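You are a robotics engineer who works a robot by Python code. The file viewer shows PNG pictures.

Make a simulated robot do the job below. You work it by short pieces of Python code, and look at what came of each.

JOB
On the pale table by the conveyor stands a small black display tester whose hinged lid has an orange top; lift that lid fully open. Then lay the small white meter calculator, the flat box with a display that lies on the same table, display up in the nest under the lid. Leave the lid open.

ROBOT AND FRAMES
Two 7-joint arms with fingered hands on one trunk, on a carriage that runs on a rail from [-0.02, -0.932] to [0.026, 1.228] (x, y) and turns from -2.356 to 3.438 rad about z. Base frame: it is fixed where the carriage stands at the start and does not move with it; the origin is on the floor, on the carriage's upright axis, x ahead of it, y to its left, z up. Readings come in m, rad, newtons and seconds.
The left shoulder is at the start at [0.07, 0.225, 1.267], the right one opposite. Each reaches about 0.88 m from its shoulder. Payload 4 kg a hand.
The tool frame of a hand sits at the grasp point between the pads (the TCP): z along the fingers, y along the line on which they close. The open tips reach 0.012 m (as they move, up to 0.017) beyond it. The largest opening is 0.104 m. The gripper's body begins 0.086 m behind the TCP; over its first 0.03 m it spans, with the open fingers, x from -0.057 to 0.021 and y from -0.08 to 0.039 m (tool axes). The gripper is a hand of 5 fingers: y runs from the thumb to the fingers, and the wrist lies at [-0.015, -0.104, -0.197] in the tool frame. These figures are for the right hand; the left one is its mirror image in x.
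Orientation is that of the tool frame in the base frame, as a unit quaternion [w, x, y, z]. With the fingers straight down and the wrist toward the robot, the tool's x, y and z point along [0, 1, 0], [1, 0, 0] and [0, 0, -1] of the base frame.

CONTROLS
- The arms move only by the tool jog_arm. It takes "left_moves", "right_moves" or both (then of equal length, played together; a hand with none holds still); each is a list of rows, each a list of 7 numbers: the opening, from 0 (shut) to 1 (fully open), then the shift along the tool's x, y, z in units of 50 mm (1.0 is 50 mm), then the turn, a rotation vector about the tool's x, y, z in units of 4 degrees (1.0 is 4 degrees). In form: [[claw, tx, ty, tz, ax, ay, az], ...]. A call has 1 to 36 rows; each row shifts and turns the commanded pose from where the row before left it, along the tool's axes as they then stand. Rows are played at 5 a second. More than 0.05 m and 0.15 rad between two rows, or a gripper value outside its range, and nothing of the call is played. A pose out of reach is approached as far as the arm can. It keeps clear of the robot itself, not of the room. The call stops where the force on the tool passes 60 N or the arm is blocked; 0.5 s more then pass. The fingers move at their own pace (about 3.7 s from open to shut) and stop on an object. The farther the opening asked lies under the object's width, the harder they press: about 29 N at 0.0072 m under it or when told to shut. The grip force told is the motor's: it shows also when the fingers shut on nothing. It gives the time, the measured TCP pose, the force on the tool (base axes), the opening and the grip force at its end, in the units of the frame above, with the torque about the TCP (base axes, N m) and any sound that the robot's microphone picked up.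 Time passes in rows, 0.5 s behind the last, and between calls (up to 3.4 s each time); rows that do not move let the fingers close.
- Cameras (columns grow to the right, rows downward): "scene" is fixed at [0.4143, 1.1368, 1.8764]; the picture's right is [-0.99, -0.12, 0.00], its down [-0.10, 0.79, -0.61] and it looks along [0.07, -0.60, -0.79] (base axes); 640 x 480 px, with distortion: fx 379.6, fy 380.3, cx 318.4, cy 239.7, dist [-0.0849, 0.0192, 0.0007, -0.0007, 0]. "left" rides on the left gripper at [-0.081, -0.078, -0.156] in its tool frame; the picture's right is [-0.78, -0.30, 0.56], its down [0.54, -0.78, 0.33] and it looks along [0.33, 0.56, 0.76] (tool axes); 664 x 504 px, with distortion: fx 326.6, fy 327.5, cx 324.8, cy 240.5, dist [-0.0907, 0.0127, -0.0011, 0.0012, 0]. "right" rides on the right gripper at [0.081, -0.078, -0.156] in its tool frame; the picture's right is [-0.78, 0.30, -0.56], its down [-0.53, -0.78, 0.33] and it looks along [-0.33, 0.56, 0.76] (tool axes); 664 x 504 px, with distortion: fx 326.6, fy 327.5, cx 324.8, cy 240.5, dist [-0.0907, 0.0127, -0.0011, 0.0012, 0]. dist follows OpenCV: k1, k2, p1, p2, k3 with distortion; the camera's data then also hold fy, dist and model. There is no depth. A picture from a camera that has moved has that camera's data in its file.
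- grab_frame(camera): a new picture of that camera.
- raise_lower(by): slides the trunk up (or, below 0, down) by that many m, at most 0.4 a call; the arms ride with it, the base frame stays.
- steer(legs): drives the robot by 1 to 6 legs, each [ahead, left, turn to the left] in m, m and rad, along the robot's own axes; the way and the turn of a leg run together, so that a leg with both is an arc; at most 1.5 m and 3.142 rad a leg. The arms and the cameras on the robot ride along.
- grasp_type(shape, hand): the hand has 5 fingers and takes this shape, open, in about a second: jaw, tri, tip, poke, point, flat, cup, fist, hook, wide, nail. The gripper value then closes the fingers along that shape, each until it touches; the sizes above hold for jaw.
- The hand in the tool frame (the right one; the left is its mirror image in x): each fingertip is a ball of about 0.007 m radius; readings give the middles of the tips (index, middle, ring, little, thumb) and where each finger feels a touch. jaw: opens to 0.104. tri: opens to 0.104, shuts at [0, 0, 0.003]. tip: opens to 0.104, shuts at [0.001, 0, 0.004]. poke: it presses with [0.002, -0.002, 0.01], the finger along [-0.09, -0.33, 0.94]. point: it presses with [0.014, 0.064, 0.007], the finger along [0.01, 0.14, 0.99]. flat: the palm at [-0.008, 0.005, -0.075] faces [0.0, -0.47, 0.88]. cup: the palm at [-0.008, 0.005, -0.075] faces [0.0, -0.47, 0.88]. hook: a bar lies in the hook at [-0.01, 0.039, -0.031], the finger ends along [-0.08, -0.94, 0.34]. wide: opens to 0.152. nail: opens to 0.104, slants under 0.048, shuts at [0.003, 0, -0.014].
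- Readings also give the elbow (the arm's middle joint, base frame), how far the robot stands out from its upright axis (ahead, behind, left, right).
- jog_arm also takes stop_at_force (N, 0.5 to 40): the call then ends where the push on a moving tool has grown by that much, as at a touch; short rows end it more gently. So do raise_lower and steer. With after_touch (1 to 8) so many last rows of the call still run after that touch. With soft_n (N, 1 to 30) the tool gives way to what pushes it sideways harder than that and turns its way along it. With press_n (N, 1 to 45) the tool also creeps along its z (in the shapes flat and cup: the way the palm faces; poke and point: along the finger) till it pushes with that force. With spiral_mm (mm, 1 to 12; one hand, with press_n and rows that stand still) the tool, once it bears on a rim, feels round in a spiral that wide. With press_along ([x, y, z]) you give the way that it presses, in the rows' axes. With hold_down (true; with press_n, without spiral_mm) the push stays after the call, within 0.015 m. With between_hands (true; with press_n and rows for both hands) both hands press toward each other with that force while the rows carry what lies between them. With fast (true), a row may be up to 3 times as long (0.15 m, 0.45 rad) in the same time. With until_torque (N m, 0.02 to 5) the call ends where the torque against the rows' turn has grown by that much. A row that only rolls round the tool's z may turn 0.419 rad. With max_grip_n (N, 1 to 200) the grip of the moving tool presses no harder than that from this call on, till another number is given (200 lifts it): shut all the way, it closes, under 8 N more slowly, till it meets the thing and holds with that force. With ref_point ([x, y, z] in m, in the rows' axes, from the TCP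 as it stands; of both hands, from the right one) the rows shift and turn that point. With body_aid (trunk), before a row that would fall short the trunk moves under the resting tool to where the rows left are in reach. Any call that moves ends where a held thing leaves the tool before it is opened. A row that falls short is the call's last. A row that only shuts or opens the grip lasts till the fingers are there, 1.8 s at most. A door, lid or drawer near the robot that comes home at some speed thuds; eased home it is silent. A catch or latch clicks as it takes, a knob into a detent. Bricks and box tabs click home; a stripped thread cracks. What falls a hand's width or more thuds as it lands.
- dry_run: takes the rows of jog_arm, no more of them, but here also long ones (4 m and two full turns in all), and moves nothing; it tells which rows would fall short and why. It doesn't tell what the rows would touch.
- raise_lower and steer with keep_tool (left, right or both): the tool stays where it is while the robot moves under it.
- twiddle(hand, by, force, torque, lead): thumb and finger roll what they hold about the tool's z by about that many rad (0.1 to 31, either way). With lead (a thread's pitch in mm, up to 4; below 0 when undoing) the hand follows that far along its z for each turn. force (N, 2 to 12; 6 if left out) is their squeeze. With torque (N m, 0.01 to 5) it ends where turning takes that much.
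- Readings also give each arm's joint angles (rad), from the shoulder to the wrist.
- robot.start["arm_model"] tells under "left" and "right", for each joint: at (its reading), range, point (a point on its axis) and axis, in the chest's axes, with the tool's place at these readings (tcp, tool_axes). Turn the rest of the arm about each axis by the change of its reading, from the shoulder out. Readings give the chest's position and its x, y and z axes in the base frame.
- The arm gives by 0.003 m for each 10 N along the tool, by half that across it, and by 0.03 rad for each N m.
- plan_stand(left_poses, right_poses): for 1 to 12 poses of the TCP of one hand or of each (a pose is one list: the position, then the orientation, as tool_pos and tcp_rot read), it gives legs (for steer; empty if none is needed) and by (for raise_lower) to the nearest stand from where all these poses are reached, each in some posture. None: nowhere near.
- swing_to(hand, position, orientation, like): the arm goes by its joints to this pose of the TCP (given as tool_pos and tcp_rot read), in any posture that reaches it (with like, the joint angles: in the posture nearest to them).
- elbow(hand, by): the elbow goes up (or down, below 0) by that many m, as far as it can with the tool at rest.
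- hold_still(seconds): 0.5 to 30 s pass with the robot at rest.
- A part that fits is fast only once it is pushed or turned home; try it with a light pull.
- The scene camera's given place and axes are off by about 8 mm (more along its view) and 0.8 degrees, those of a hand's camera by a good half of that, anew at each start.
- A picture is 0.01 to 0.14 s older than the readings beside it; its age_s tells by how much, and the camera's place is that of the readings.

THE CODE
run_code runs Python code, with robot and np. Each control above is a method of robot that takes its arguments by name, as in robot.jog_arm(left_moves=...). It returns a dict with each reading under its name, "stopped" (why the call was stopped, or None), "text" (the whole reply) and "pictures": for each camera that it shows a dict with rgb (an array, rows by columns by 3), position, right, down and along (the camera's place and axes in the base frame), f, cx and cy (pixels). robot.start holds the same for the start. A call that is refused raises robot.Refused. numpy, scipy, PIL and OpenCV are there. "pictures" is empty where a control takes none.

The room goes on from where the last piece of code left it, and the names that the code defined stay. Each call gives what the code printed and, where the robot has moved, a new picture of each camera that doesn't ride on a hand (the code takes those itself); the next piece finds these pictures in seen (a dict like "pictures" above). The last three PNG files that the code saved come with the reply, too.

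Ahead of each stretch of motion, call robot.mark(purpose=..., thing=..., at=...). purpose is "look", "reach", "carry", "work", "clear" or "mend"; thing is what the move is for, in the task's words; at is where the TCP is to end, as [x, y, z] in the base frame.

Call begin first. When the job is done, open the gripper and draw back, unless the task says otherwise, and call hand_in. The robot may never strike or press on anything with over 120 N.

Request:
begin()

```text
The code runs in /workdir/runs/start0.
time: 0.0
left_tool_pos: [0.3979, 0.5137, 1.3549]
left_tcp_rot: [0.001, 0.707, 0.707, 0.0]
left_contact_force: [-0.1, -0.7, 0.8]
left_torque: [0.0, 0.0, 0.0]
left_gripper_width: 0.1038
left_gripper_force: 0.1
left_shape: jaw
left_fingertips: [[-0.0062, 0.0582, 0.0032], [0.0102, 0.0585, 0.0039], [0.028, 0.0602, 0.0002], [0.0425, 0.0565, -0.0191], [-0.0001, -0.0587, 0.0019]]
left_joint angles: [-0.023, 1.66, 0.878, 1.672, 1.663, -1.77, 0.173]
left_elbow: [0.0859, 0.5609, 1.3127]
right_tool_pos: [0.5362, 0.1036, 1.3282]
right_tcp_rot: [0.0, 0.707, 0.707, 0.0]
right_contact_force: [-0.4, -0.3, 0.1]
right_torque: [-0.03, -0.01, -0.02]
right_gripper_width: 0.1039
right_gripper_force: 0.1
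right_shape: jaw
right_fingertips: [[0.0059, 0.0586, 0.0037], [-0.0115, 0.0594, 0.0041], [-0.0281, 0.0591, 0.0003], [-0.0427, 0.0565, -0.0192], [0.0, -0.0588, 0.0024]]
right_joint angles: [2.079, 0.017, -1.414, 1.328, -1.744, 1.686, -1.852]
right_elbow: [0.3661, -0.2098, 1.4339]
trunk travel left (down, up): [-0.762, 0.178]
robot x, y, heading: [-0.0007, 0.0014, -0.001]
stands out: [0.612, 0.228, 1.45, 1.155]
chest position: [0.0003, -0.0006, 1.2665]
chest axes: [[1.0, 0.0, 0.0], [0.0, 1.0, 0.0], [0.0, 0.0, 1.0]]
at 0 s; pictures: scene
```

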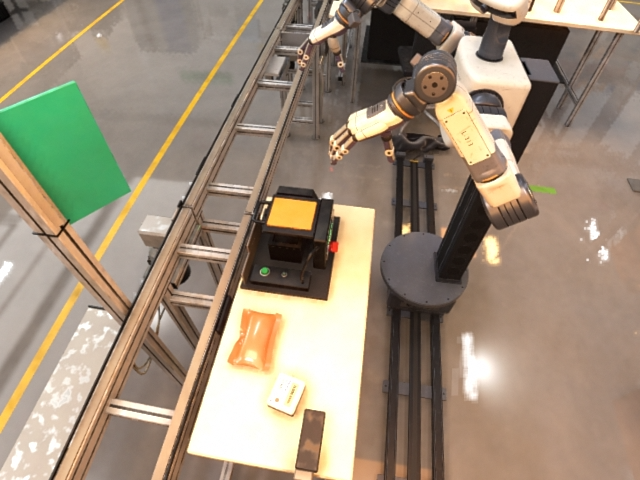

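```python
from PIL import Image
import cv2, json
print({k:v for k,v in robot.start.items() if k not in('pictures','text')})
P={}
for c in ['scene','left','right']:
    r=robot.grab_frame(camera=c)
    P[c]=r['pictures'][c]
    print({k:v for k,v in P[c].items() if k!='rgb'})
def save(p,name,box=None,s=1):
    im=Image.fromarray(np.asarray(p['rgb']).astype(np.uint8))
    if box: im=im.crop(box)
    im=im.resize((int(im.width*s),int(im.height*s)),Image.BICUBIC)
    im.save(name)
save(P['scene'],'s.png',(180,160,420,480),4)
save(P['left'],'l.png',None,2)
save(P['right'],'r.png',None,2)
```

```text
{'stopped': None, 'time': 0.0, 'left_tool_pos': [0.3979, 0.5137, 1.3549], 'left_tcp_rot': [0.001, 0.707, 0.707, 0.0], 'left_contact_force': [-0.1, -0.7, 0.8], 'left_torque': [0.0, 0.0, 0.0], 'left_gripper_width': 0.1038, 'left_gripper_force': 0.1, 'left_shape': 'jaw', 'left_fingertips': [[-0.0062, 0.0582, 0.0032], [0.0102, 0.0585, 0.0039], [0.028, 0.0602, 0.0002], [0.0425, 0.0565, -0.0191], [-0.0001, -0.0587, 0.0019]], 'left_joint angles': [-0.023, 1.66, 0.878, 1.672, 1.663, -1.77, 0.173], 'left_elbow': [0.0859, 0.5609, 1.3127], 'right_tool_pos': [0.5362, 0.1036, 1.3282], 'right_tcp_rot': [0.0, 0.707, 0.707, 0.0], 'right_contact_force': [-0.4, -0.3, 0.1], 'right_torque': [-0.03, -0.01, -0.02], 'right_gripper_width': 0.1039, 'right_gripper_force': 0.1, 'right_shape': 'jaw', 'right_fingertips': [[0.0059, 0.0586, 0.0037], [-0.0115, 0.0594, 0.0041], [-0.0281, 0.0591, 0.0003], [-0.0427, 0.0565, -0.0192], [0.0, -0.0588, 0.0024]], 'right_joint angles': [2.079, 0.017, -1.414, 1.328, -1.744, 1.686, -1.852], 'right_elbow': [0.3661, -0.2098, 1.4339], 'trunk travel left (down, up)': [-0.762, 0.178], 'robot x, y, heading': [-0.0007, 0.0014, -0.001], 'stands out': [0.612, 0.228, 1.45, 1.155],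 'chest position': [0.0003, -0.0006, 1.2665], 'chest axes': [[1.0, 0.0, 0.0], [0.0, 1.0, 0.0], [0.0, 0.0, 1.0]], 'arm_model': {'left': {'at': [-0.02234, 1.65946, 0.87842, 1.67237, 1.66312, -1.77029, 0.17244], 'range': [[-1.15192, 2.96706], [-0.40143, 2.56563], [-2.56563, 2.56563], [0.03491, 2.51327], [-2.86234, 2.86234], [-2.00713, 2.00713], [-3.00197, 3.00197]], 'point': [[0.07, 0.155, 0.0], [0.07, 0.225, 0.0], [0.0702, 0.3266, 0.009], [0.0837, 0.5623, 0.0452], [0.1518, 0.5647, 0.1242], [0.2936, 0.528, 0.2851], [0.3268, 0.5279, 0.2412]], 'axis': [[0.0, -1.0, 0.0], [0.9998, 0.0, -0.0223], [-0.002, -0.9961, -0.0886], [0.7554, 0.0565, -0.6528], [-0.6517, 0.1688, -0.7395], [-0.1378, -0.985, -0.1035], [-0.602, 0.0003, 0.7985]], 'slides': [False, False, False, False, False, False, False], 'tcp': [0.3981, 0.5129, 0.0879], 'tool_axes': [[0.0008, 1.0, 0.0002], [1.0, -0.0008, 0.0002], [0.0002, 0.0002, -1.0]]}, 'right': {'at': [2.07869, 0.01745, -1.41319, 1.3275, -1.74306, 1.68634, -1.85232], 'range': [[-1.15192, 2.96706], [-0.40143, 2.56563], [-2.56563, 2.56563], [0.03491, 2.51327], [-2.86234, 2.86234], [-2.00713, 2.00713], [-3.00197, 3.00197]], 'point': [[0.07, -0.155, 0.0], [0.07, -0.225, 0.0], [0.1591, -0.2268, 0.0496], [0.3658, -0.2112, 0.1682], [0.3985, -0.1185, 0.2034], [0.4313, 0.0891, 0.2597], [0.4644, 0.0891, 0.2157]], 'axis': [[0.0, -1.0, 0.0], [0.4864, 0.0, -0.8738], [0.8736, -0.0174, 0.4863], [-0.4827, -0.1569, 0.8616], [0.1509, 0.9542, 0.2583], [-0.7672, 0.2778, -0.5781], [0.6018, 0.0001, -0.7986]], 'slides': [False, False, False, False, False, False, False], 'tcp': [0.5357, 0.1041, 0.0624], 'tool_axes': [[-0.0001, 1.0, 0.0001], [1.0, 0.0001, 0.0], [0.0, 0.0001, -1.0]]}}}
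{'position': array([0.4143, 1.1368, 1.8764]), 'right': array([-0.9926, -0.1218,  0.    ]), 'down': array([-0.0967,  0.7878, -0.6083]), 'along': array([ 0.0741, -0.6038, -0.7937]), 'f': 379.6, 'cx': 318.4, 'cy': 239.7, 'fy': 380.3, 'dist': array([-0.0849,  0.0192,  0.0007, -0.0007,  0.    ]), 'model': 'radial', 'age_s': 0.076}
{'position': array([0.3215, 0.432 , 1.5088]), 'right': array([-0.2979, -0.7754, -0.5568]), 'down': array([-0.7755,  0.5366, -0.3324]), 'along': array([ 0.5565,  0.3328, -0.7613]), 'f': 326.6, 'cx': 324.8, 'cy': 240.5, 'fy': 327.5, 'dist': array([-0.0907,  0.0127, -0.0011,  0.0012,  0.    ]), 'model': 'radial', 'age_s': 0.049}
{'position': array([0.4588, 0.1863, 1.4851]), 'right': array([ 0.296 , -0.7754,  0.5578]), 'down': array([-0.7767, -0.5353, -0.3319]), 'along': array([ 0.556 , -0.335 , -0.7607]), 'f': 326.6, 'cx': 324.8, 'cy': 240.5, 'fy': 327.5, 'dist': array([-0.0907,  0.0127, -0.0011,  0.0012,  0.    ]), 'model': 'radial', 'age_s': 0.033}
at 0 s; pictures: s.png, l.png, r.png
```

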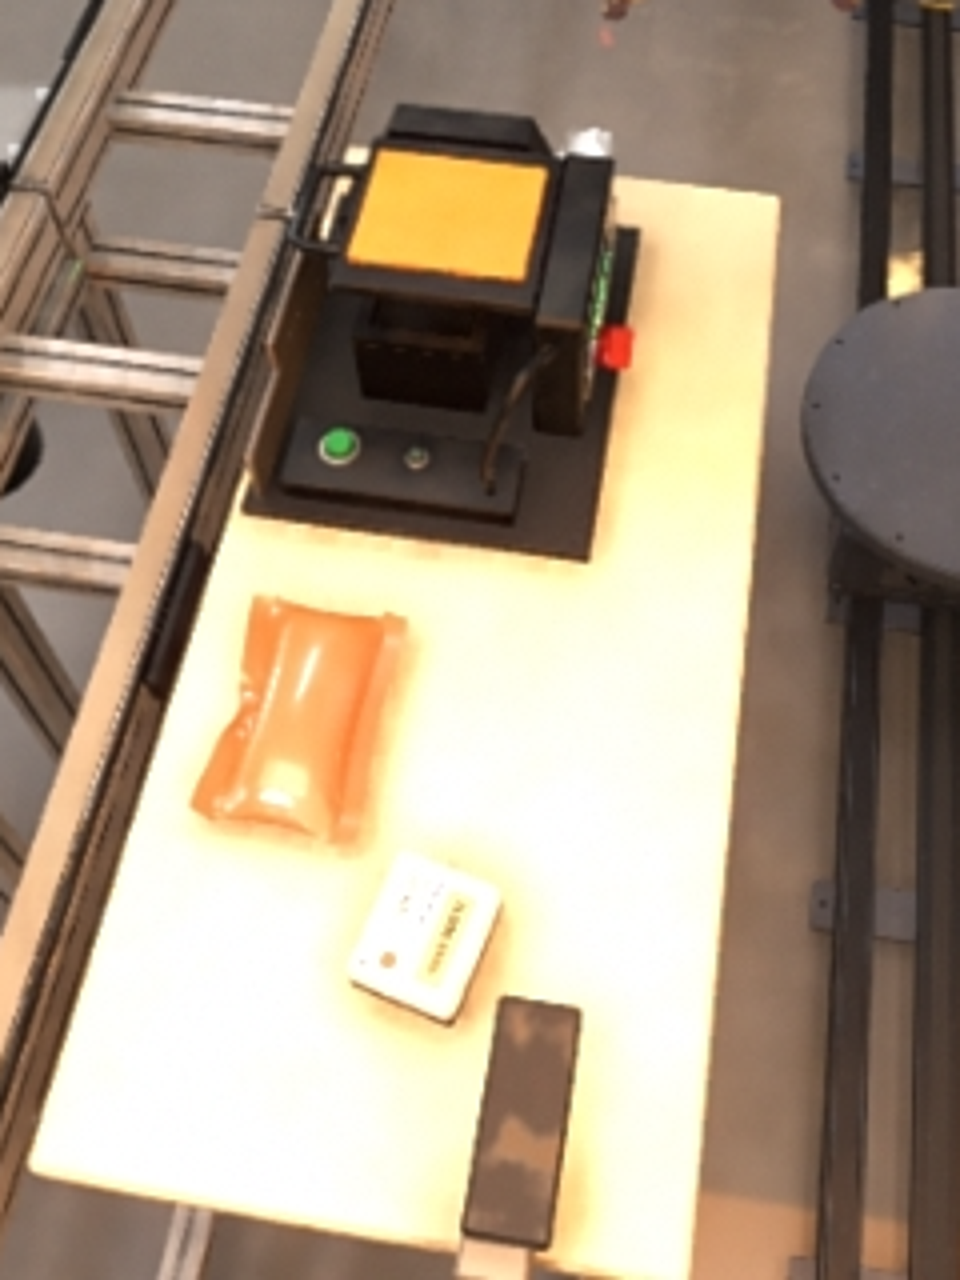

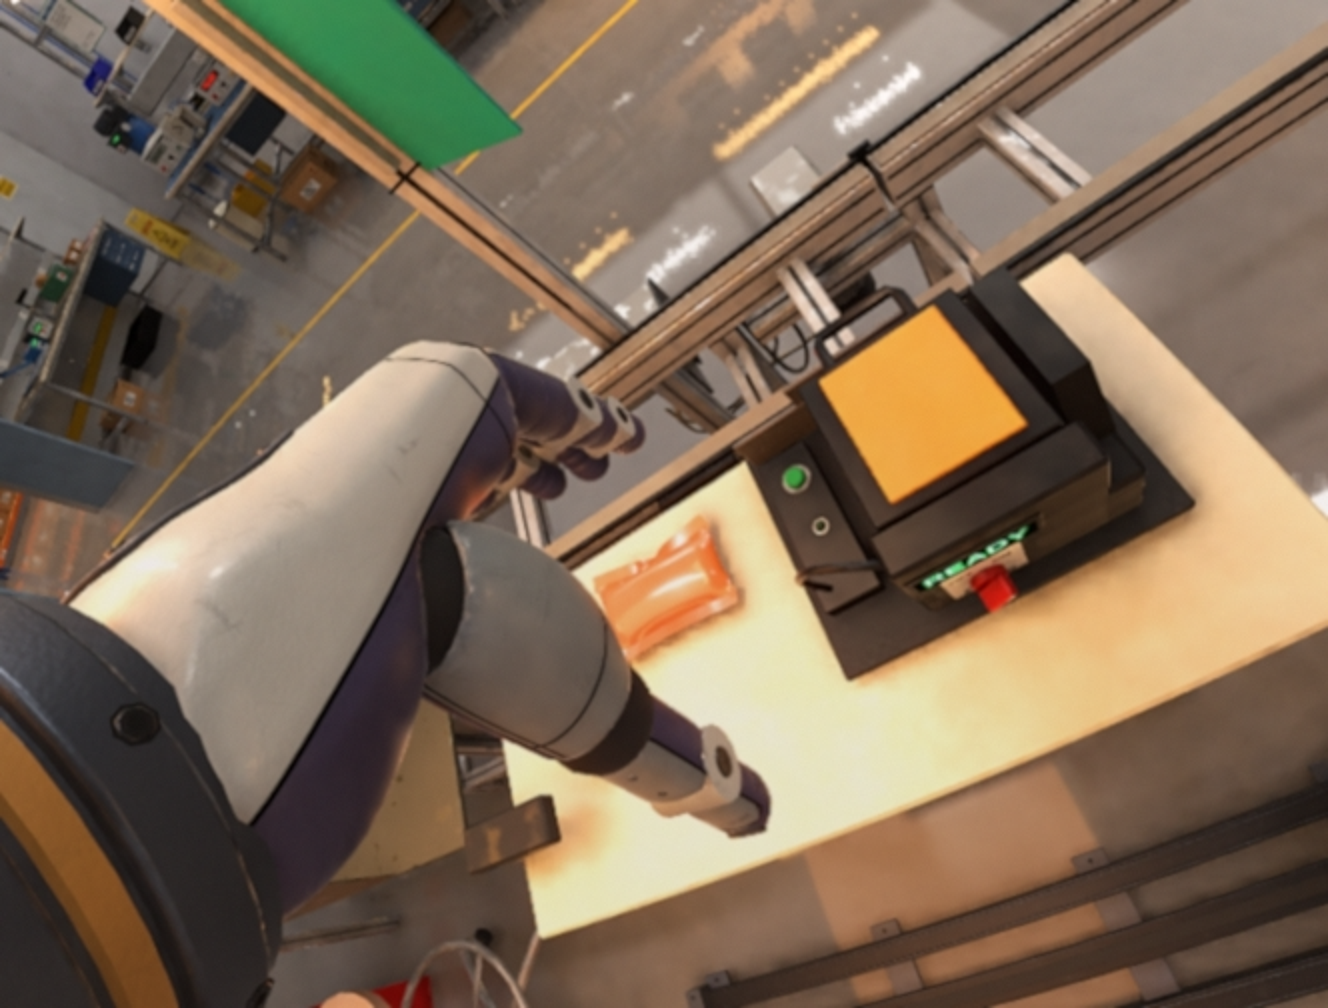

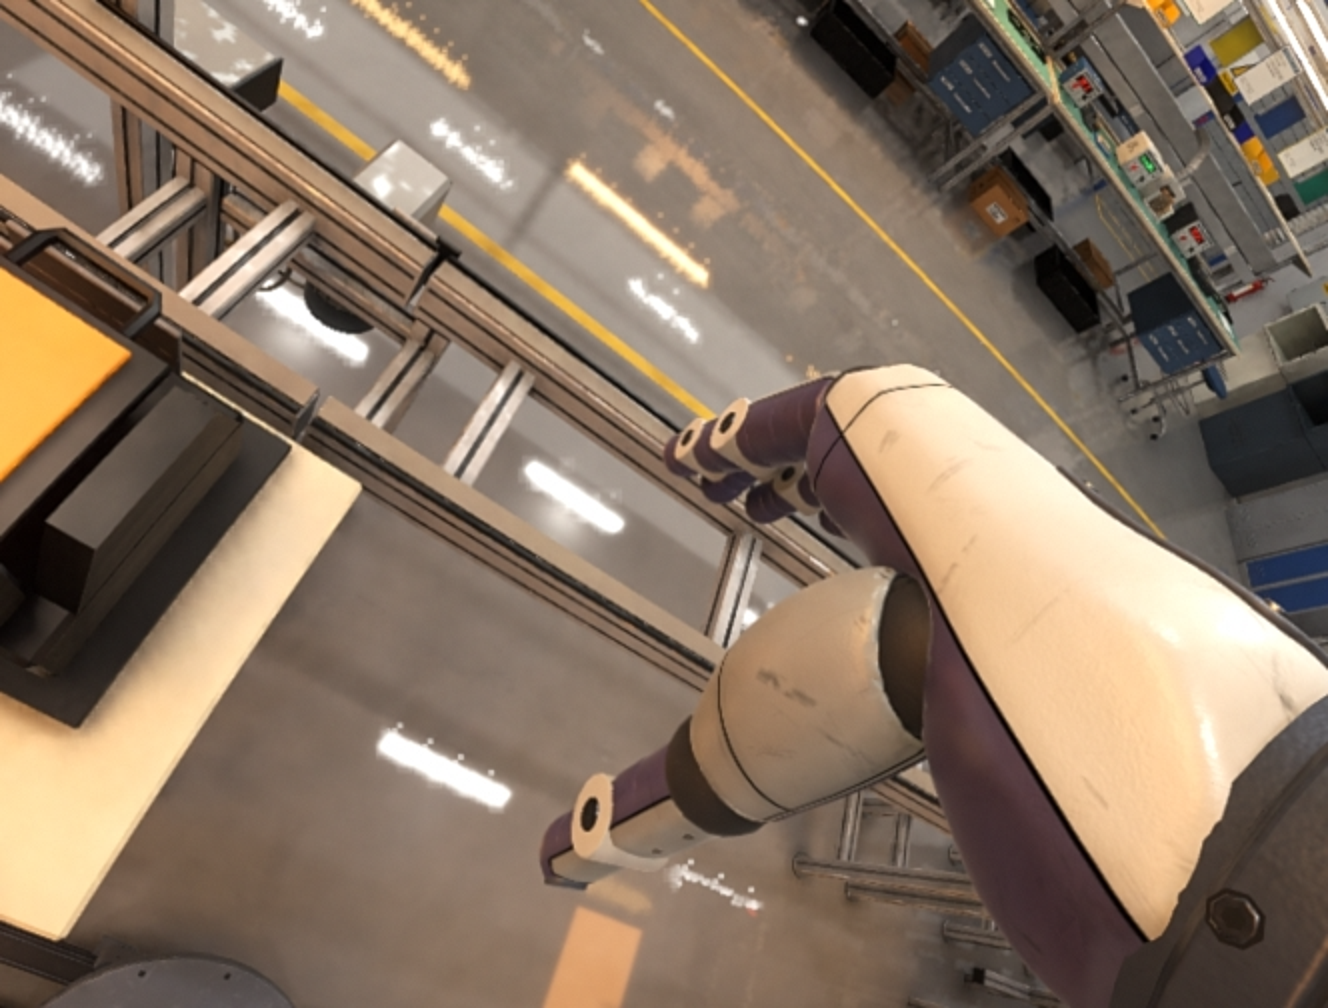

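```python
from PIL import ImageDraw
def zoom(p,name,box,s,gamma=1.0,grid=10):
    a=np.asarray(p['rgb']).astype(float)/255
    a=(a**gamma*255).astype(np.uint8)
    im=Image.fromarray(a).crop(box)
    im=im.resize((int(im.width*s),int(im.height*s)),Image.BICUBIC)
    d=ImageDraw.Draw(im)
    if grid:
        for x in range((box[0]//grid+1)*grid,box[2],grid):
            X=(x+0.5-box[0])*s
            d.line([(X,0),(X,8)],fill=(0,255,255)); d.text((X-8,10),str(x),fill=(0,255,255))
            for y in range((box[1]//grid+1)*grid,box[3],grid):
                Y=(y+0.5-box[1])*s
                d.point([(X,Y),(X+1,Y),(X,Y+1),(X+1,Y+1)],fill=(0,255,255))
        for y in range((box[1]//grid+1)*grid,box[3],grid):
            Y=(y+0.5-box[1])*s
            d.line([(0,Y),(8,Y)],fill=(0,255,255)); d.text((10,Y-5),str(y),fill=(0,255,255))
    im.save(name); return im
def avg(c,n=8):
    ps=[robot.grab_frame(camera=c)['pictures'][c] for i in range(n)]
    p=dict(ps[0]); p['rgb']=np.mean([np.asarray(q['rgb']).astype(float) for q in ps],0)
    return p
P0={c:avg(c,6) for c in P}
zoom(P0['scene'],'s.png',(230,175,350,305),9,0.55)
zoom(P0['left'],'l.png',(355,115,610,350),5,0.55)
zoom(P0['right'],'r.png',(0,90,200,380),4,0.55)
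```

```text
at 0 s; pictures: s.png, l.png, r.png
```

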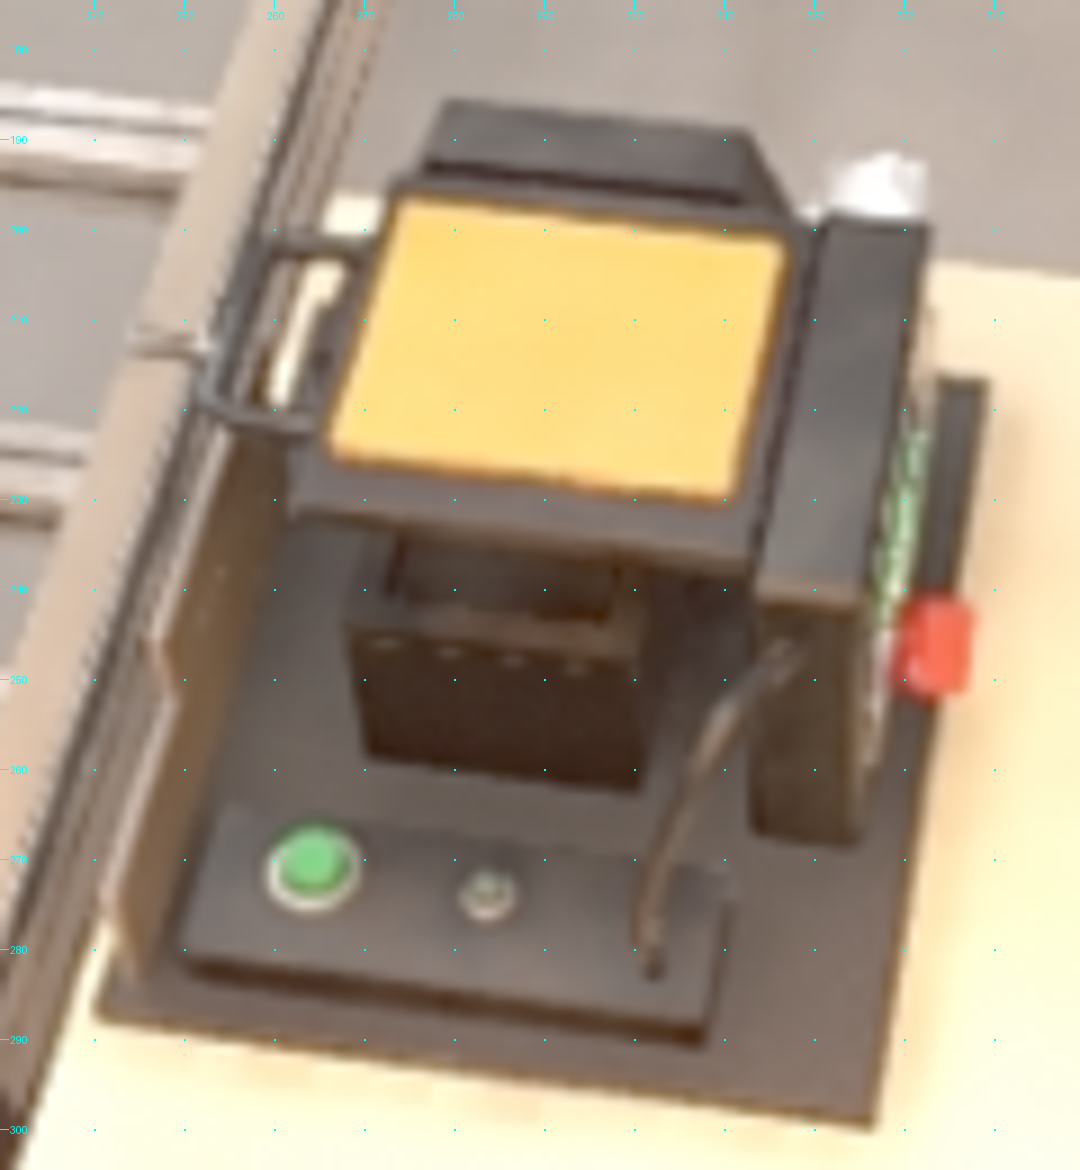

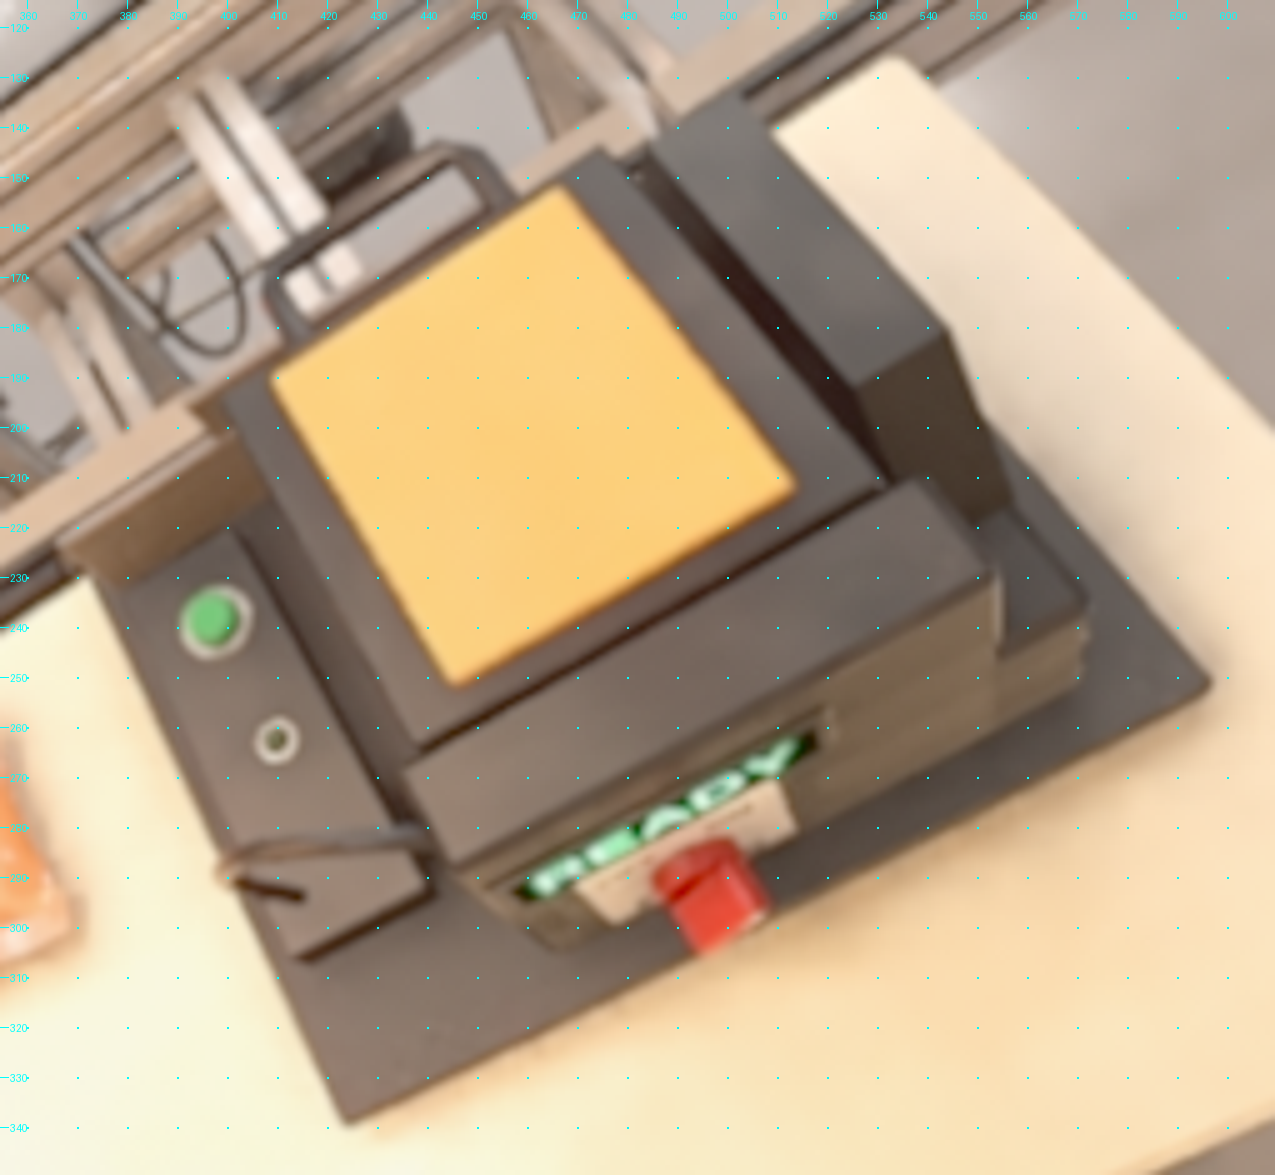

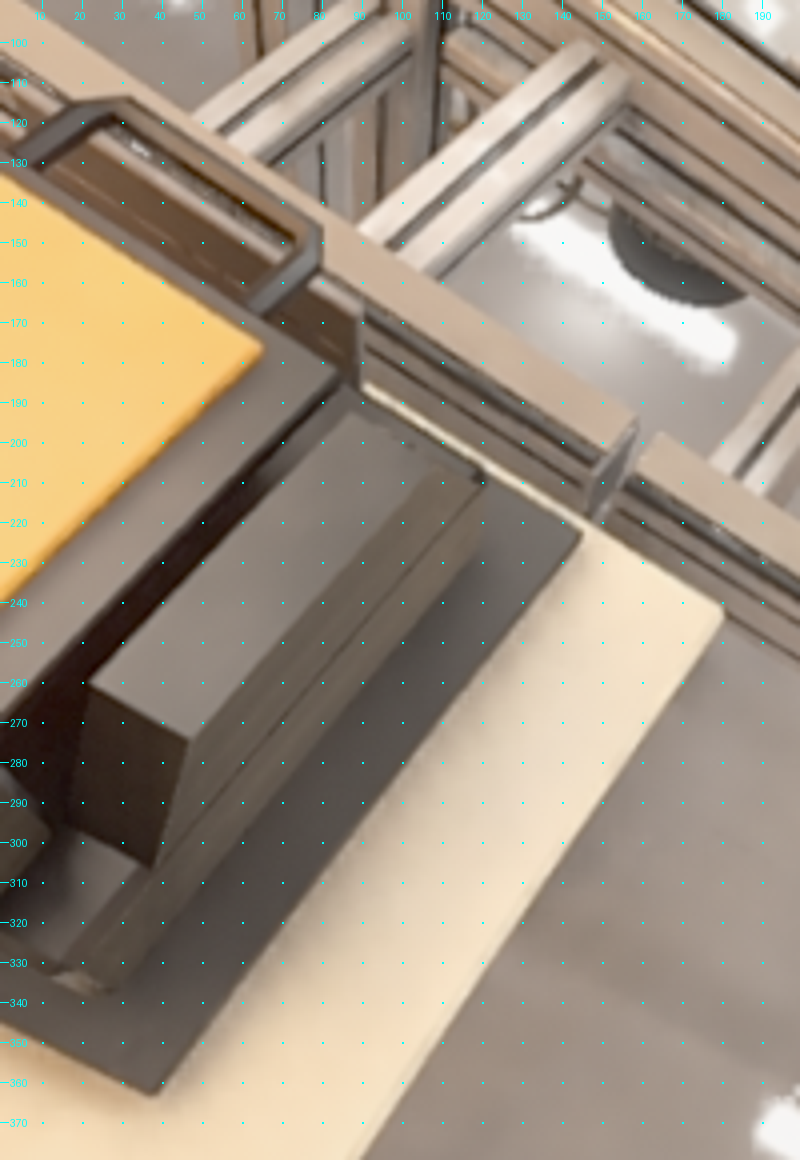

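```python
np.set_printoptions(precision=4,suppress=True,linewidth=160)
def KD(p):
    return np.array([[p['f'],0,p['cx']],[0,p.get('fy',p['f']),p['cy']],[0,0,1]]),np.array(p['dist'],float)
def Rc(p):
    M=np.stack([p['right'],p['down'],p['along']],1); u,s,vt=np.linalg.svd(M); return u@vt
def ray(p,uv):
    K,D=KD(p); n=cv2.undistortPointsIter(np.array([[uv]],float),K,D,None,None,(3,50,1e-9))[0,0]
    d=Rc(p)@np.array([n[0],n[1],1]); return np.array(p['position'],float),d/np.linalg.norm(d)
def proj(p,X):
    K,D=KD(p); X=np.atleast_2d(X).astype(float); Y=(X-p['position'])@Rc(p)
    return cv2.projectPoints(Y,np.zeros(3),np.zeros(3),K,D)[0][:,0]
def tri(obs):
    A=np.zeros((3,3));b=np.zeros(3)
    for p,uv in obs:
        o,d=ray(p,uv);M=np.eye(3)-np.outer(d,d);A+=M;b+=M@o
    X=np.linalg.solve(A,b); return X,[np.round(proj(p,X)[0]-uv,1).tolist() for p,uv in obs]
def onz(p,uv,z):
    o,d=ray(p,uv); return o+d*(z-o[2])/d[2]
S,L,R=P0['scene'],P0['left'],P0['right']
pts={
'or_far_right':dict(s=(273.5,196.3),l=(466.3,151),r=(65.5,176.5)),
'or_far_left':dict(s=(265.7,225),l=(408,189.3)),
'or_near_left':dict(s=(310.7,229.7),l=(445,252)),
'or_near_right':dict(s=(316.8,201.2),l=(513.8,212)),
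'green':dict(s=(264.3,270),l=(396.5,238)),
'smallbtn':dict(s=(283.6,273.8),l=(409.7,262.5)),
'base_near_left':dict(s=(326.5,299.7),l=(424,339.5)),
'base_near_right':dict(s=(339.5,216.7),l=(597,251),r=(38,363)),
'table_far_right':dict(s=(266,196),l=(534,125),r=(181,242)),
'tower_near_left':dict(s=(325.5,240.5),l=(445.5,287.5)),
'tower_far_left':dict(s=(313.5,239.5),l=(435,268)),
'tower_near_right':dict(s=(332.8,199),l=(553,229)),
'tower_far_right':dict(s=(321,198),l=(537.5,210)),
'handle_right':dict(s=(258,201.5),l=(445,144.5),r=(77,149)),
'handle_left':dict(s=(252.5,218.5),l=(408.5,171),r=(28,116)),
'lid_far_right':dict(s=(273,194),l=(474,144),r=(85,182)),
'lid_near_left':dict(s=(312.5,236),l=(438.5,263.5)),
'lid_far_left':dict(s=(261.5,230.5),l=(398.5,194)),
'table_near_right':dict(s=(374.5,209),r=(31.5,469)),
}
C=dict(s=S,l=L,r=R)
for k,v in pts.items():
    print(k,*tri([(C[c],uv) for c,uv in v.items()]))
    if len(v)==3: print('    lr',*tri([(C[c],v[c]) for c in 'lr']))
```

```text
or_far_right [0.6444 0.3521 1.0412] [[1.3, -0.1], [0.5, 2.7], [4.2, -4.5]]
    lr [0.6364 0.3504 1.0522] [[2.7, 1.4], [0.4, -3.8]]
or_far_left [0.6526 0.4605 1.0357] [[-0.7, -0.7], [0.4, 1.7]]
or_near_left [0.5209 0.4632 1.0358] [[-0.6, -0.4], [0.4, 1.4]]
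or_near_right [0.5169 0.3548 1.04  ] [[-0.6, -0.4], [0.4, 1.5]]
green [0.6535 0.5387 0.916 ] [[-0.5, -0.4], [0.2, 0.9]]
smallbtn [0.5949 0.54   0.9081] [[-0.6, -0.4], [0.3, 1.0]]
base_near_left [0.4587 0.5917 0.8708] [[-0.6, -0.2], [0.3, 1.1]]
base_near_right [0.4458 0.2677 0.8817] [[0.4, -0.8], [1.7, 4.1], [3.1, -5.1]]
    lr [0.4438 0.2676 0.9004] [[4.0, 1.5], [0.2, -4.3]]
table_far_right [0.7213 0.192  0.8699] [[0.8, -0.3], [0.4, 2.8], [2.5, -3.0]]
    lr [0.7097 0.1947 0.89  ] [[2.3, 1.0], [0.2, -2.6]]
tower_near_left [0.4759 0.4897 1.0269] [[-0.8, -0.4], [0.5, 1.8]]
tower_far_left [0.5103 0.4891 1.0258] [[-0.9, -0.5], [0.5, 1.9]]
tower_near_right [0.4714 0.3282 1.0281] [[-0.8, -0.5], [0.6, 2.1]]
tower_far_right [0.5072 0.3266 1.0257] [[-0.5, -0.4], [0.4, 1.4]]
handle_right [0.6894 0.37   1.0307] [[1.5, 0.0], [-0.4, 2.2], [4.2, -3.3]]
    lr [0.6795 0.3678 1.0428] [[1.8, 1.1], [0.4, -2.6]]
handle_left [0.6894 0.4421 1.0319] [[1.6, 0.7], [0.3, 0.5], [3.3, -3.4]]
    lr [0.6835 0.4408 1.0364] [[1.5, 0.9], [0.3, -2.4]]
lid_far_right [0.6529 0.3342 1.0328] [[0.5, -0.3], [0.9, 2.5], [2.3, -3.1]]
    lr [0.6479 0.3331 1.0408] [[2.2, 1.2], [0.4, -3.0]]
lid_near_left [0.5133 0.4805 1.0296] [[-0.6, -0.4], [0.3, 1.2]]
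lid_far_left [0.661  0.4784 1.03  ] [[-0.5, -0.5], [0.2, 1.1]]
table_near_right [0.3207 0.1998 0.8608] [[1.3, -0.2], [1.8, -3.8]]
at 0 s; pictures: none, as the robot has not moved
```

```python
from scipy.spatial.transform import Rotation as Rot
def q2R(q): return Rot.from_quat([q[1],q[2],q[3],q[0]]).as_matrix()
def R2q(M):
    q=Rot.from_matrix(M).as_quat(); return [float(q[3]),float(q[0]),float(q[1]),float(q[2])]
st=robot.start
def tips(st,h): return np.array(st[h+'_tool_pos'])+np.array(st[h+'_fingertips'])@q2R(st[h+'_tcp_rot']).T
def over(p,name,box,s,X,gamma=1,lines=None,grid=10):
    im=zoom(p,name,box,s,gamma,grid); d=ImageDraw.Draw(im)
    f=lambda uv:((uv[0]+.5-box[0])*s,(uv[1]+.5-box[1])*s)
    if X is not None and len(X):
      for uv in proj(p,X):
        x,y=f(uv); d.ellipse([x-3,y-3,x+3,y+3],outline=(0,255,0))
    for l in (lines or []):
        d.line([f(uv) for uv in proj(p,np.array(l))],fill=(255,0,0))
    im.save(name)
T=np.vstack([tips(st,'left'),tips(st,'right')])
over(S,'s.png',(280,20,420,180),7,T)
over(L,'l.png',(200,160,420,440),4,T[:5])
over(R,'r.png',(240,170,460,460),4,T[5:])
```

```text
at 0 s; pictures: s.png, l.png, r.png
```

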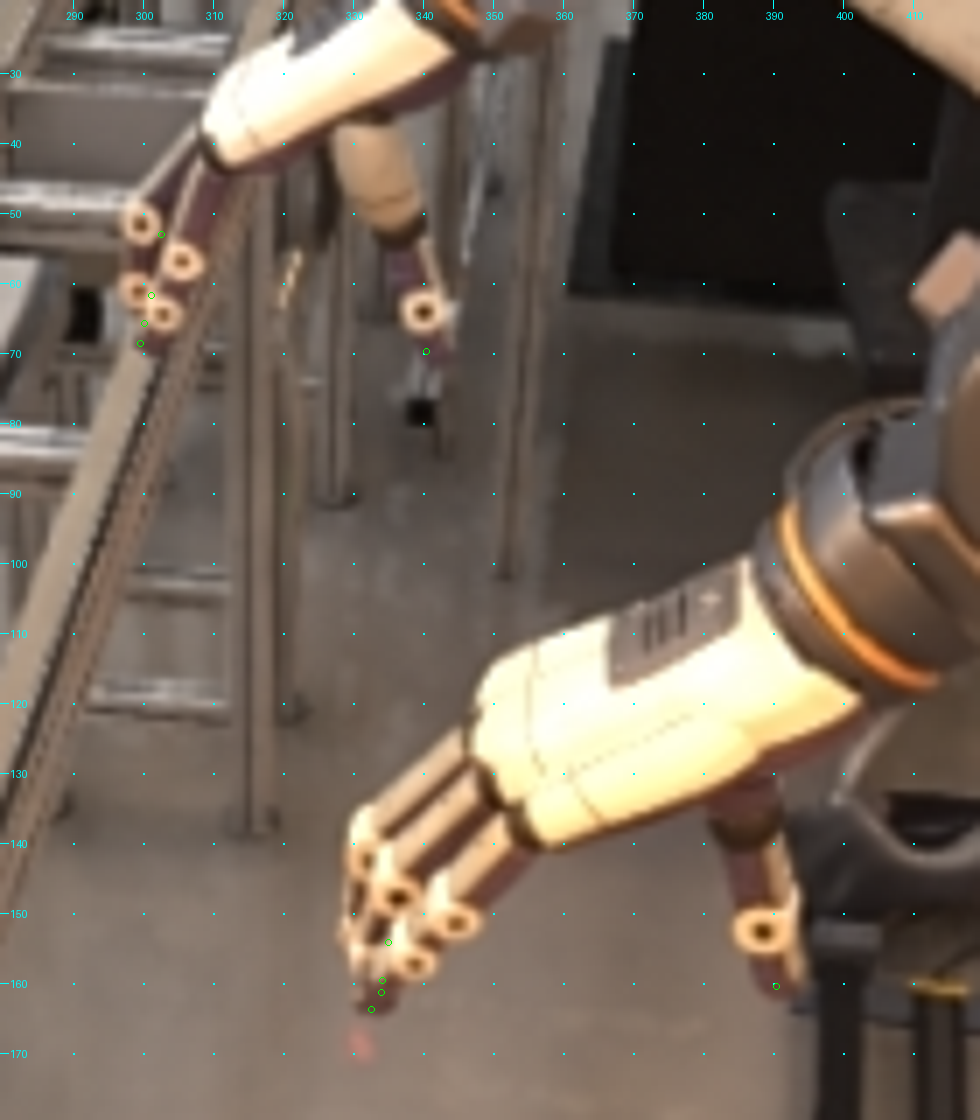

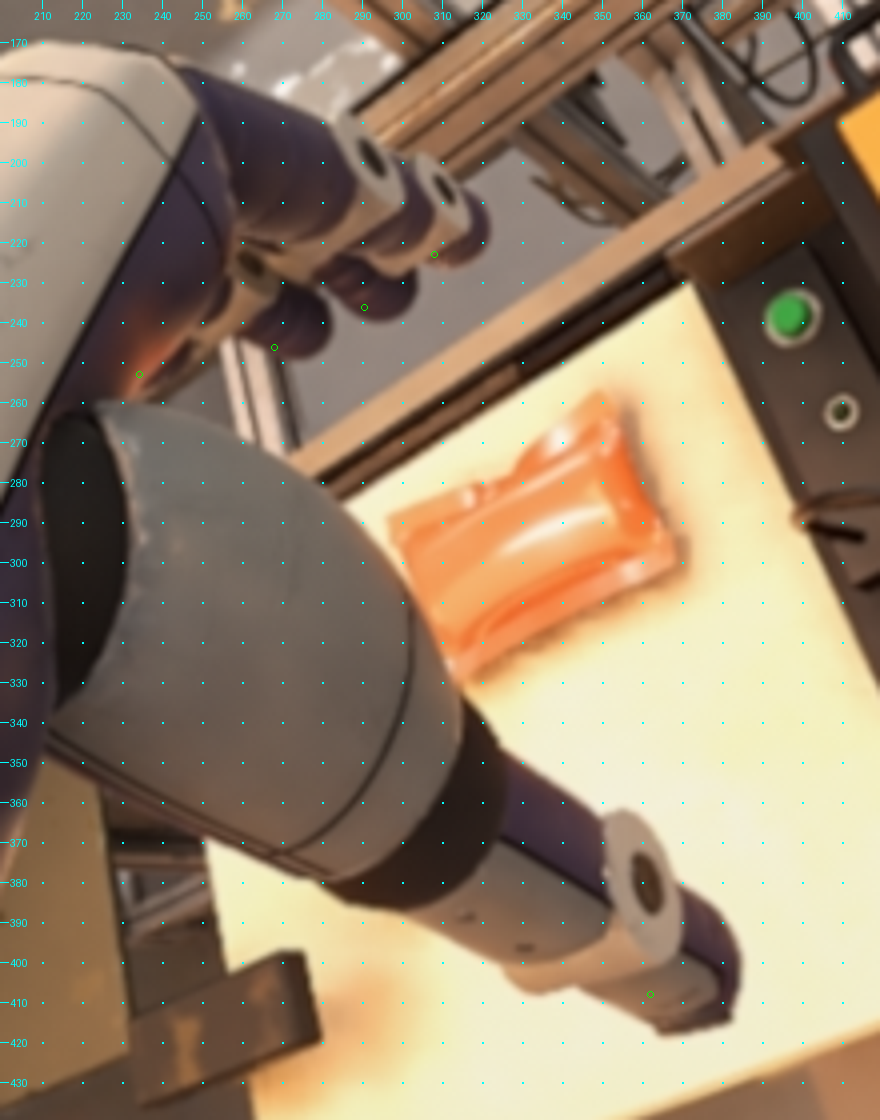

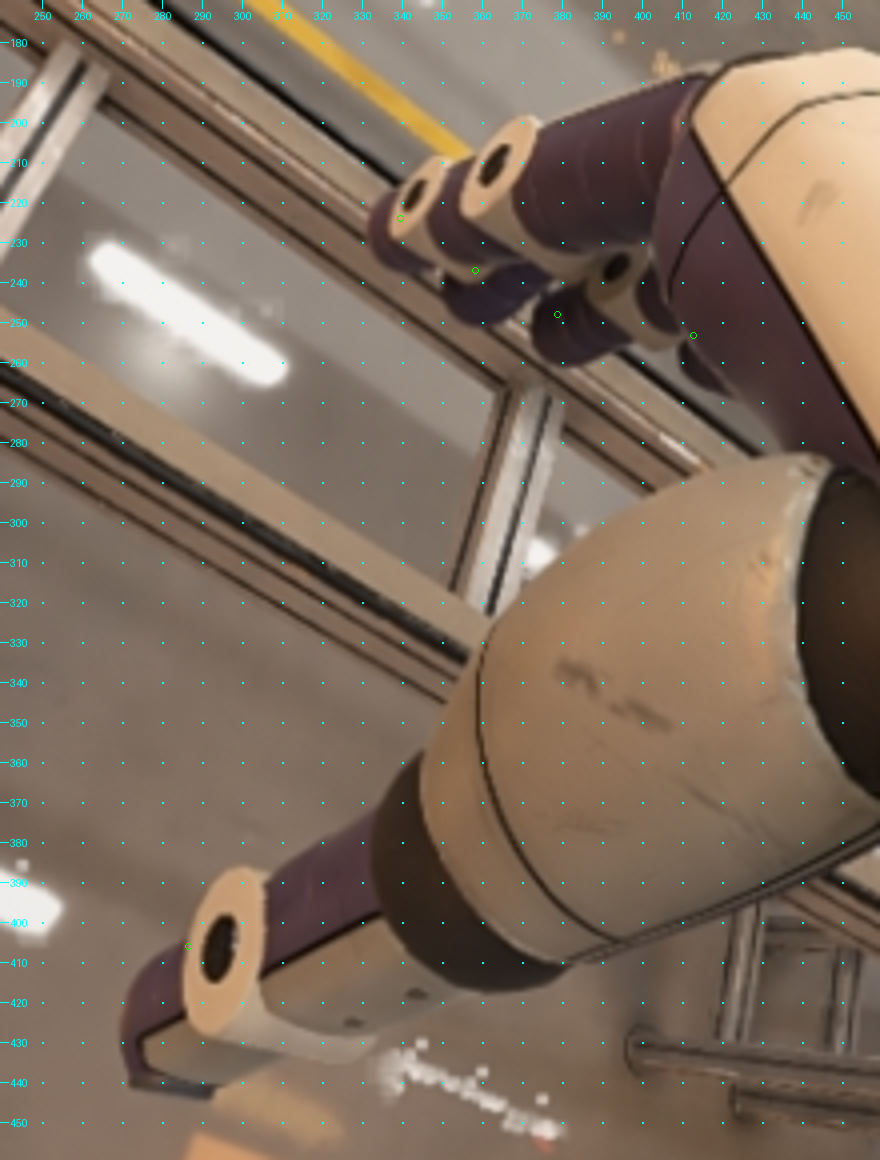

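```python
zoom(S,'s.png',(255,360,335,430),12,2.5)
zoom(S,'s2.png',(290,0,560,240),4,0.8,20)
def rect(p,z,xr,yr,res=0.0005,gamma=1):
    # top view at height z: picture up = +x, left = +y
    xs=np.arange(xr[1],xr[0],-res); ys=np.arange(yr[1],yr[0],-res)
    X,Y=np.meshgrid(xs,ys,indexing='ij')
    uv=proj(p,np.stack([X.ravel(),Y.ravel(),np.full(X.size,z)],1)).reshape(X.shape+(2,)).astype(np.float32)
    a=cv2.remap(np.asarray(p['rgb']).astype(np.float32),uv[...,0],uv[...,1],cv2.INTER_CUBIC)
    im=Image.fromarray(((np.clip(a,0,255)/255)**gamma*255).astype(np.uint8)); d=ImageDraw.Draw(im)
    g=0.01 if res<0.0004 else 0.02 if res<0.0008 else 0.1
    for x in np.arange(np.ceil(xr[0]/g)*g,xr[1],g):
        r_=(xr[1]-x)/res; d.text((2,r_-5),'%.2f'%x,fill=(0,255,255))
        for y in np.arange(np.ceil(yr[0]/g)*g,yr[1],g):
            c_=(yr[1]-y)/res; d.rectangle([c_,r_,c_+1,r_+1],fill=(0,255,255))
    for y in np.arange(np.ceil(yr[0]/g)*g,yr[1],g): d.text(((yr[1]-y)/res-10,2),'%.2f'%y,fill=(0,255,255))
    return im
sift=cv2.SIFT_create(contrastThreshold=0.02)
def match(p,q,thr=8,ratio=0.8):
    g=lambda p:cv2.resize(cv2.cvtColor(np.asarray(p['rgb']).astype(np.uint8),cv2.COLOR_RGB2GRAY),None,fx=2,fy=2,interpolation=cv2.INTER_CUBIC)
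    k1,d1=sift.detectAndCompute(g(p),None);k2,d2=sift.detectAndCompute(g(q),None)
    out=[]
    for m,n in cv2.BFMatcher().knnMatch(d1,d2,k=2):
        if m.distance<ratio*n.distance:
            a=(np.array(k1[m.queryIdx].pt)-0.25+.5)/2-.5;b=(np.array(k2[m.trainIdx].pt)-0.25+.5)/2-.5
            X,e=tri([(p,a),(q,b)])
            if np.abs(e).max()<thr and (X-p['position'])@p['along']>0.1 and (X-q['position'])@q['along']>0.1: out.append((a,b,X,e))
    return out
M=match(L,R)
for m in M: print(m)
```

```text
(array([298.5421, 114.7158]), array([232.0194,  28.0866]), array([ 4.8465,  1.3612, -1.5535]), [[3.6, 0.9], [-0.4, -4.7]])
(array([305.1985, 128.7993]), array([219.5104,  36.7336]), array([ 5.0148,  1.5051, -1.9494]), [[2.1, 0.8], [0.1, -2.8]])
(array([308.5328,  51.04  ]), array([298.4362,  24.0376]), array([ 5.4821,  0.6742, -1.2038]), [[2.8, 1.1], [0.3, -3.5]])
(array([352.6838, 137.4526]), array([10.8098, 10.4586]), array([0.7245, 0.4813, 1.1416]), [[0.9, 0.6], [0.2, -1.7]])
(array([355.8196,  37.8626]), array([320.7925,  69.985 ]), array([ 5.3324, -0.0031, -1.4691]), [[1.4, 0.8], [0.4, -1.7]])
(array([357.0255, 134.0607]), array([10.8098, 10.4586]), array([0.7158, 0.4721, 1.1511]), [[0.2, 0.2], [0.1, -0.5]])
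(array([361.4407, 130.5884]), array([10.8098, 10.4586]), array([0.7073, 0.4631, 1.1603]), [[-0.4, -0.3], [-0.1, 0.7]])
(array([361.5085,  74.6574]), array([288.7232,  85.5671]), array([ 4.7349,  0.2538, -1.6425]), [[1.9, 0.9], [0.3, -2.2]])
(array([390.769 ,   6.1685]), array([351.1605,  96.4017]), array([ 4.5844, -0.5087, -1.0091]), [[1.6, 0.9], [0.5, -1.8]])
(array([391.117 ,  92.6723]), array([196.4329,  88.7675]), array([1.063 , 0.3646, 0.8724]), [[1.7, 1.2], [0.5, -2.4]])
(array([397.7923,  34.252 ]), array([337.537 , 114.6134]), array([ 7.2809, -1.001 , -3.2457]), [[2.6, 0.3], [-0.2, -2.5]])
(array([429.8305,  76.9507]), array([222.0887, 125.7122]), array([1.0146, 0.2672, 0.8751]), [[1.9, 1.2], [0.5, -2.5]])
(array([436.1624,  69.6537]), array([230.559 , 129.2618]), array([1.0132, 0.2465, 0.8834]), [[1.7, 1.1], [0.5, -2.3]])
(array([496.7199,  32.521 ]), array([263.9438, 162.5113]), array([0.8908, 0.1466, 0.985 ]), [[-1.6, -1.1], [-0.6, 2.0]])
(array([511.8854,  29.8929]), array([289.0137, 190.6733]), array([0.9882, 0.0518, 0.8584]), [[2.5, 1.2], [0.5, -2.6]])
(array([519.5337,  15.8065]), array([263.9438, 162.5113]), array([0.8025, 0.1523, 1.0756]), [[-5.2, -4.1], [-2.4, 6.6]])
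(array([525.1725,   4.0709]), array([220.6466, 151.6971]), array([0.6901, 0.2068, 1.1838]), [[-4.0, -2.8], [-1.6, 5.5]])
(array([530.1191,  79.4749]), array([252.7439, 207.0975]), array([0.8921, 0.0977, 0.8131]), [[-5.1, -3.6], [-1.8, 5.9]])
(array([546.6784,   4.7913]), array([274.5291, 179.9859]), array([0.7718, 0.126 , 1.0904]), [[-6.4, -4.9], [-2.8, 7.9]])
(array([547.8879,  11.0364]), array([292.3556, 215.1308]), array([0.8519, 0.0485, 0.9696]), [[4.8, 1.8], [0.5, -4.8]])
(array([558.2989, 275.3403]), array([ 60.3171, 336.7855]), array([0.4939, 0.2959, 0.6403]), [[1.8, 0.9], [0.1, -2.0]])
(array([569.1457,  86.3859]), array([210.6003, 241.707 ]), array([0.6859, 0.1513, 0.9845]), [[-3.7, -1.8], [-0.7, 4.0]])
(array([597.9755, 253.8578]), array([ 36.7762, 365.478 ]), array([0.4404, 0.2678, 0.895 ]), [[4.0, 1.5], [0.2, -4.4]])
(array([608.3931,  92.1351]), array([220.7762, 272.057 ]), array([0.656 , 0.108 , 0.9574]), [[-6.8, -3.1], [-1.2, 6.9]])
at 0 s; pictures: s.png, s2.png
```

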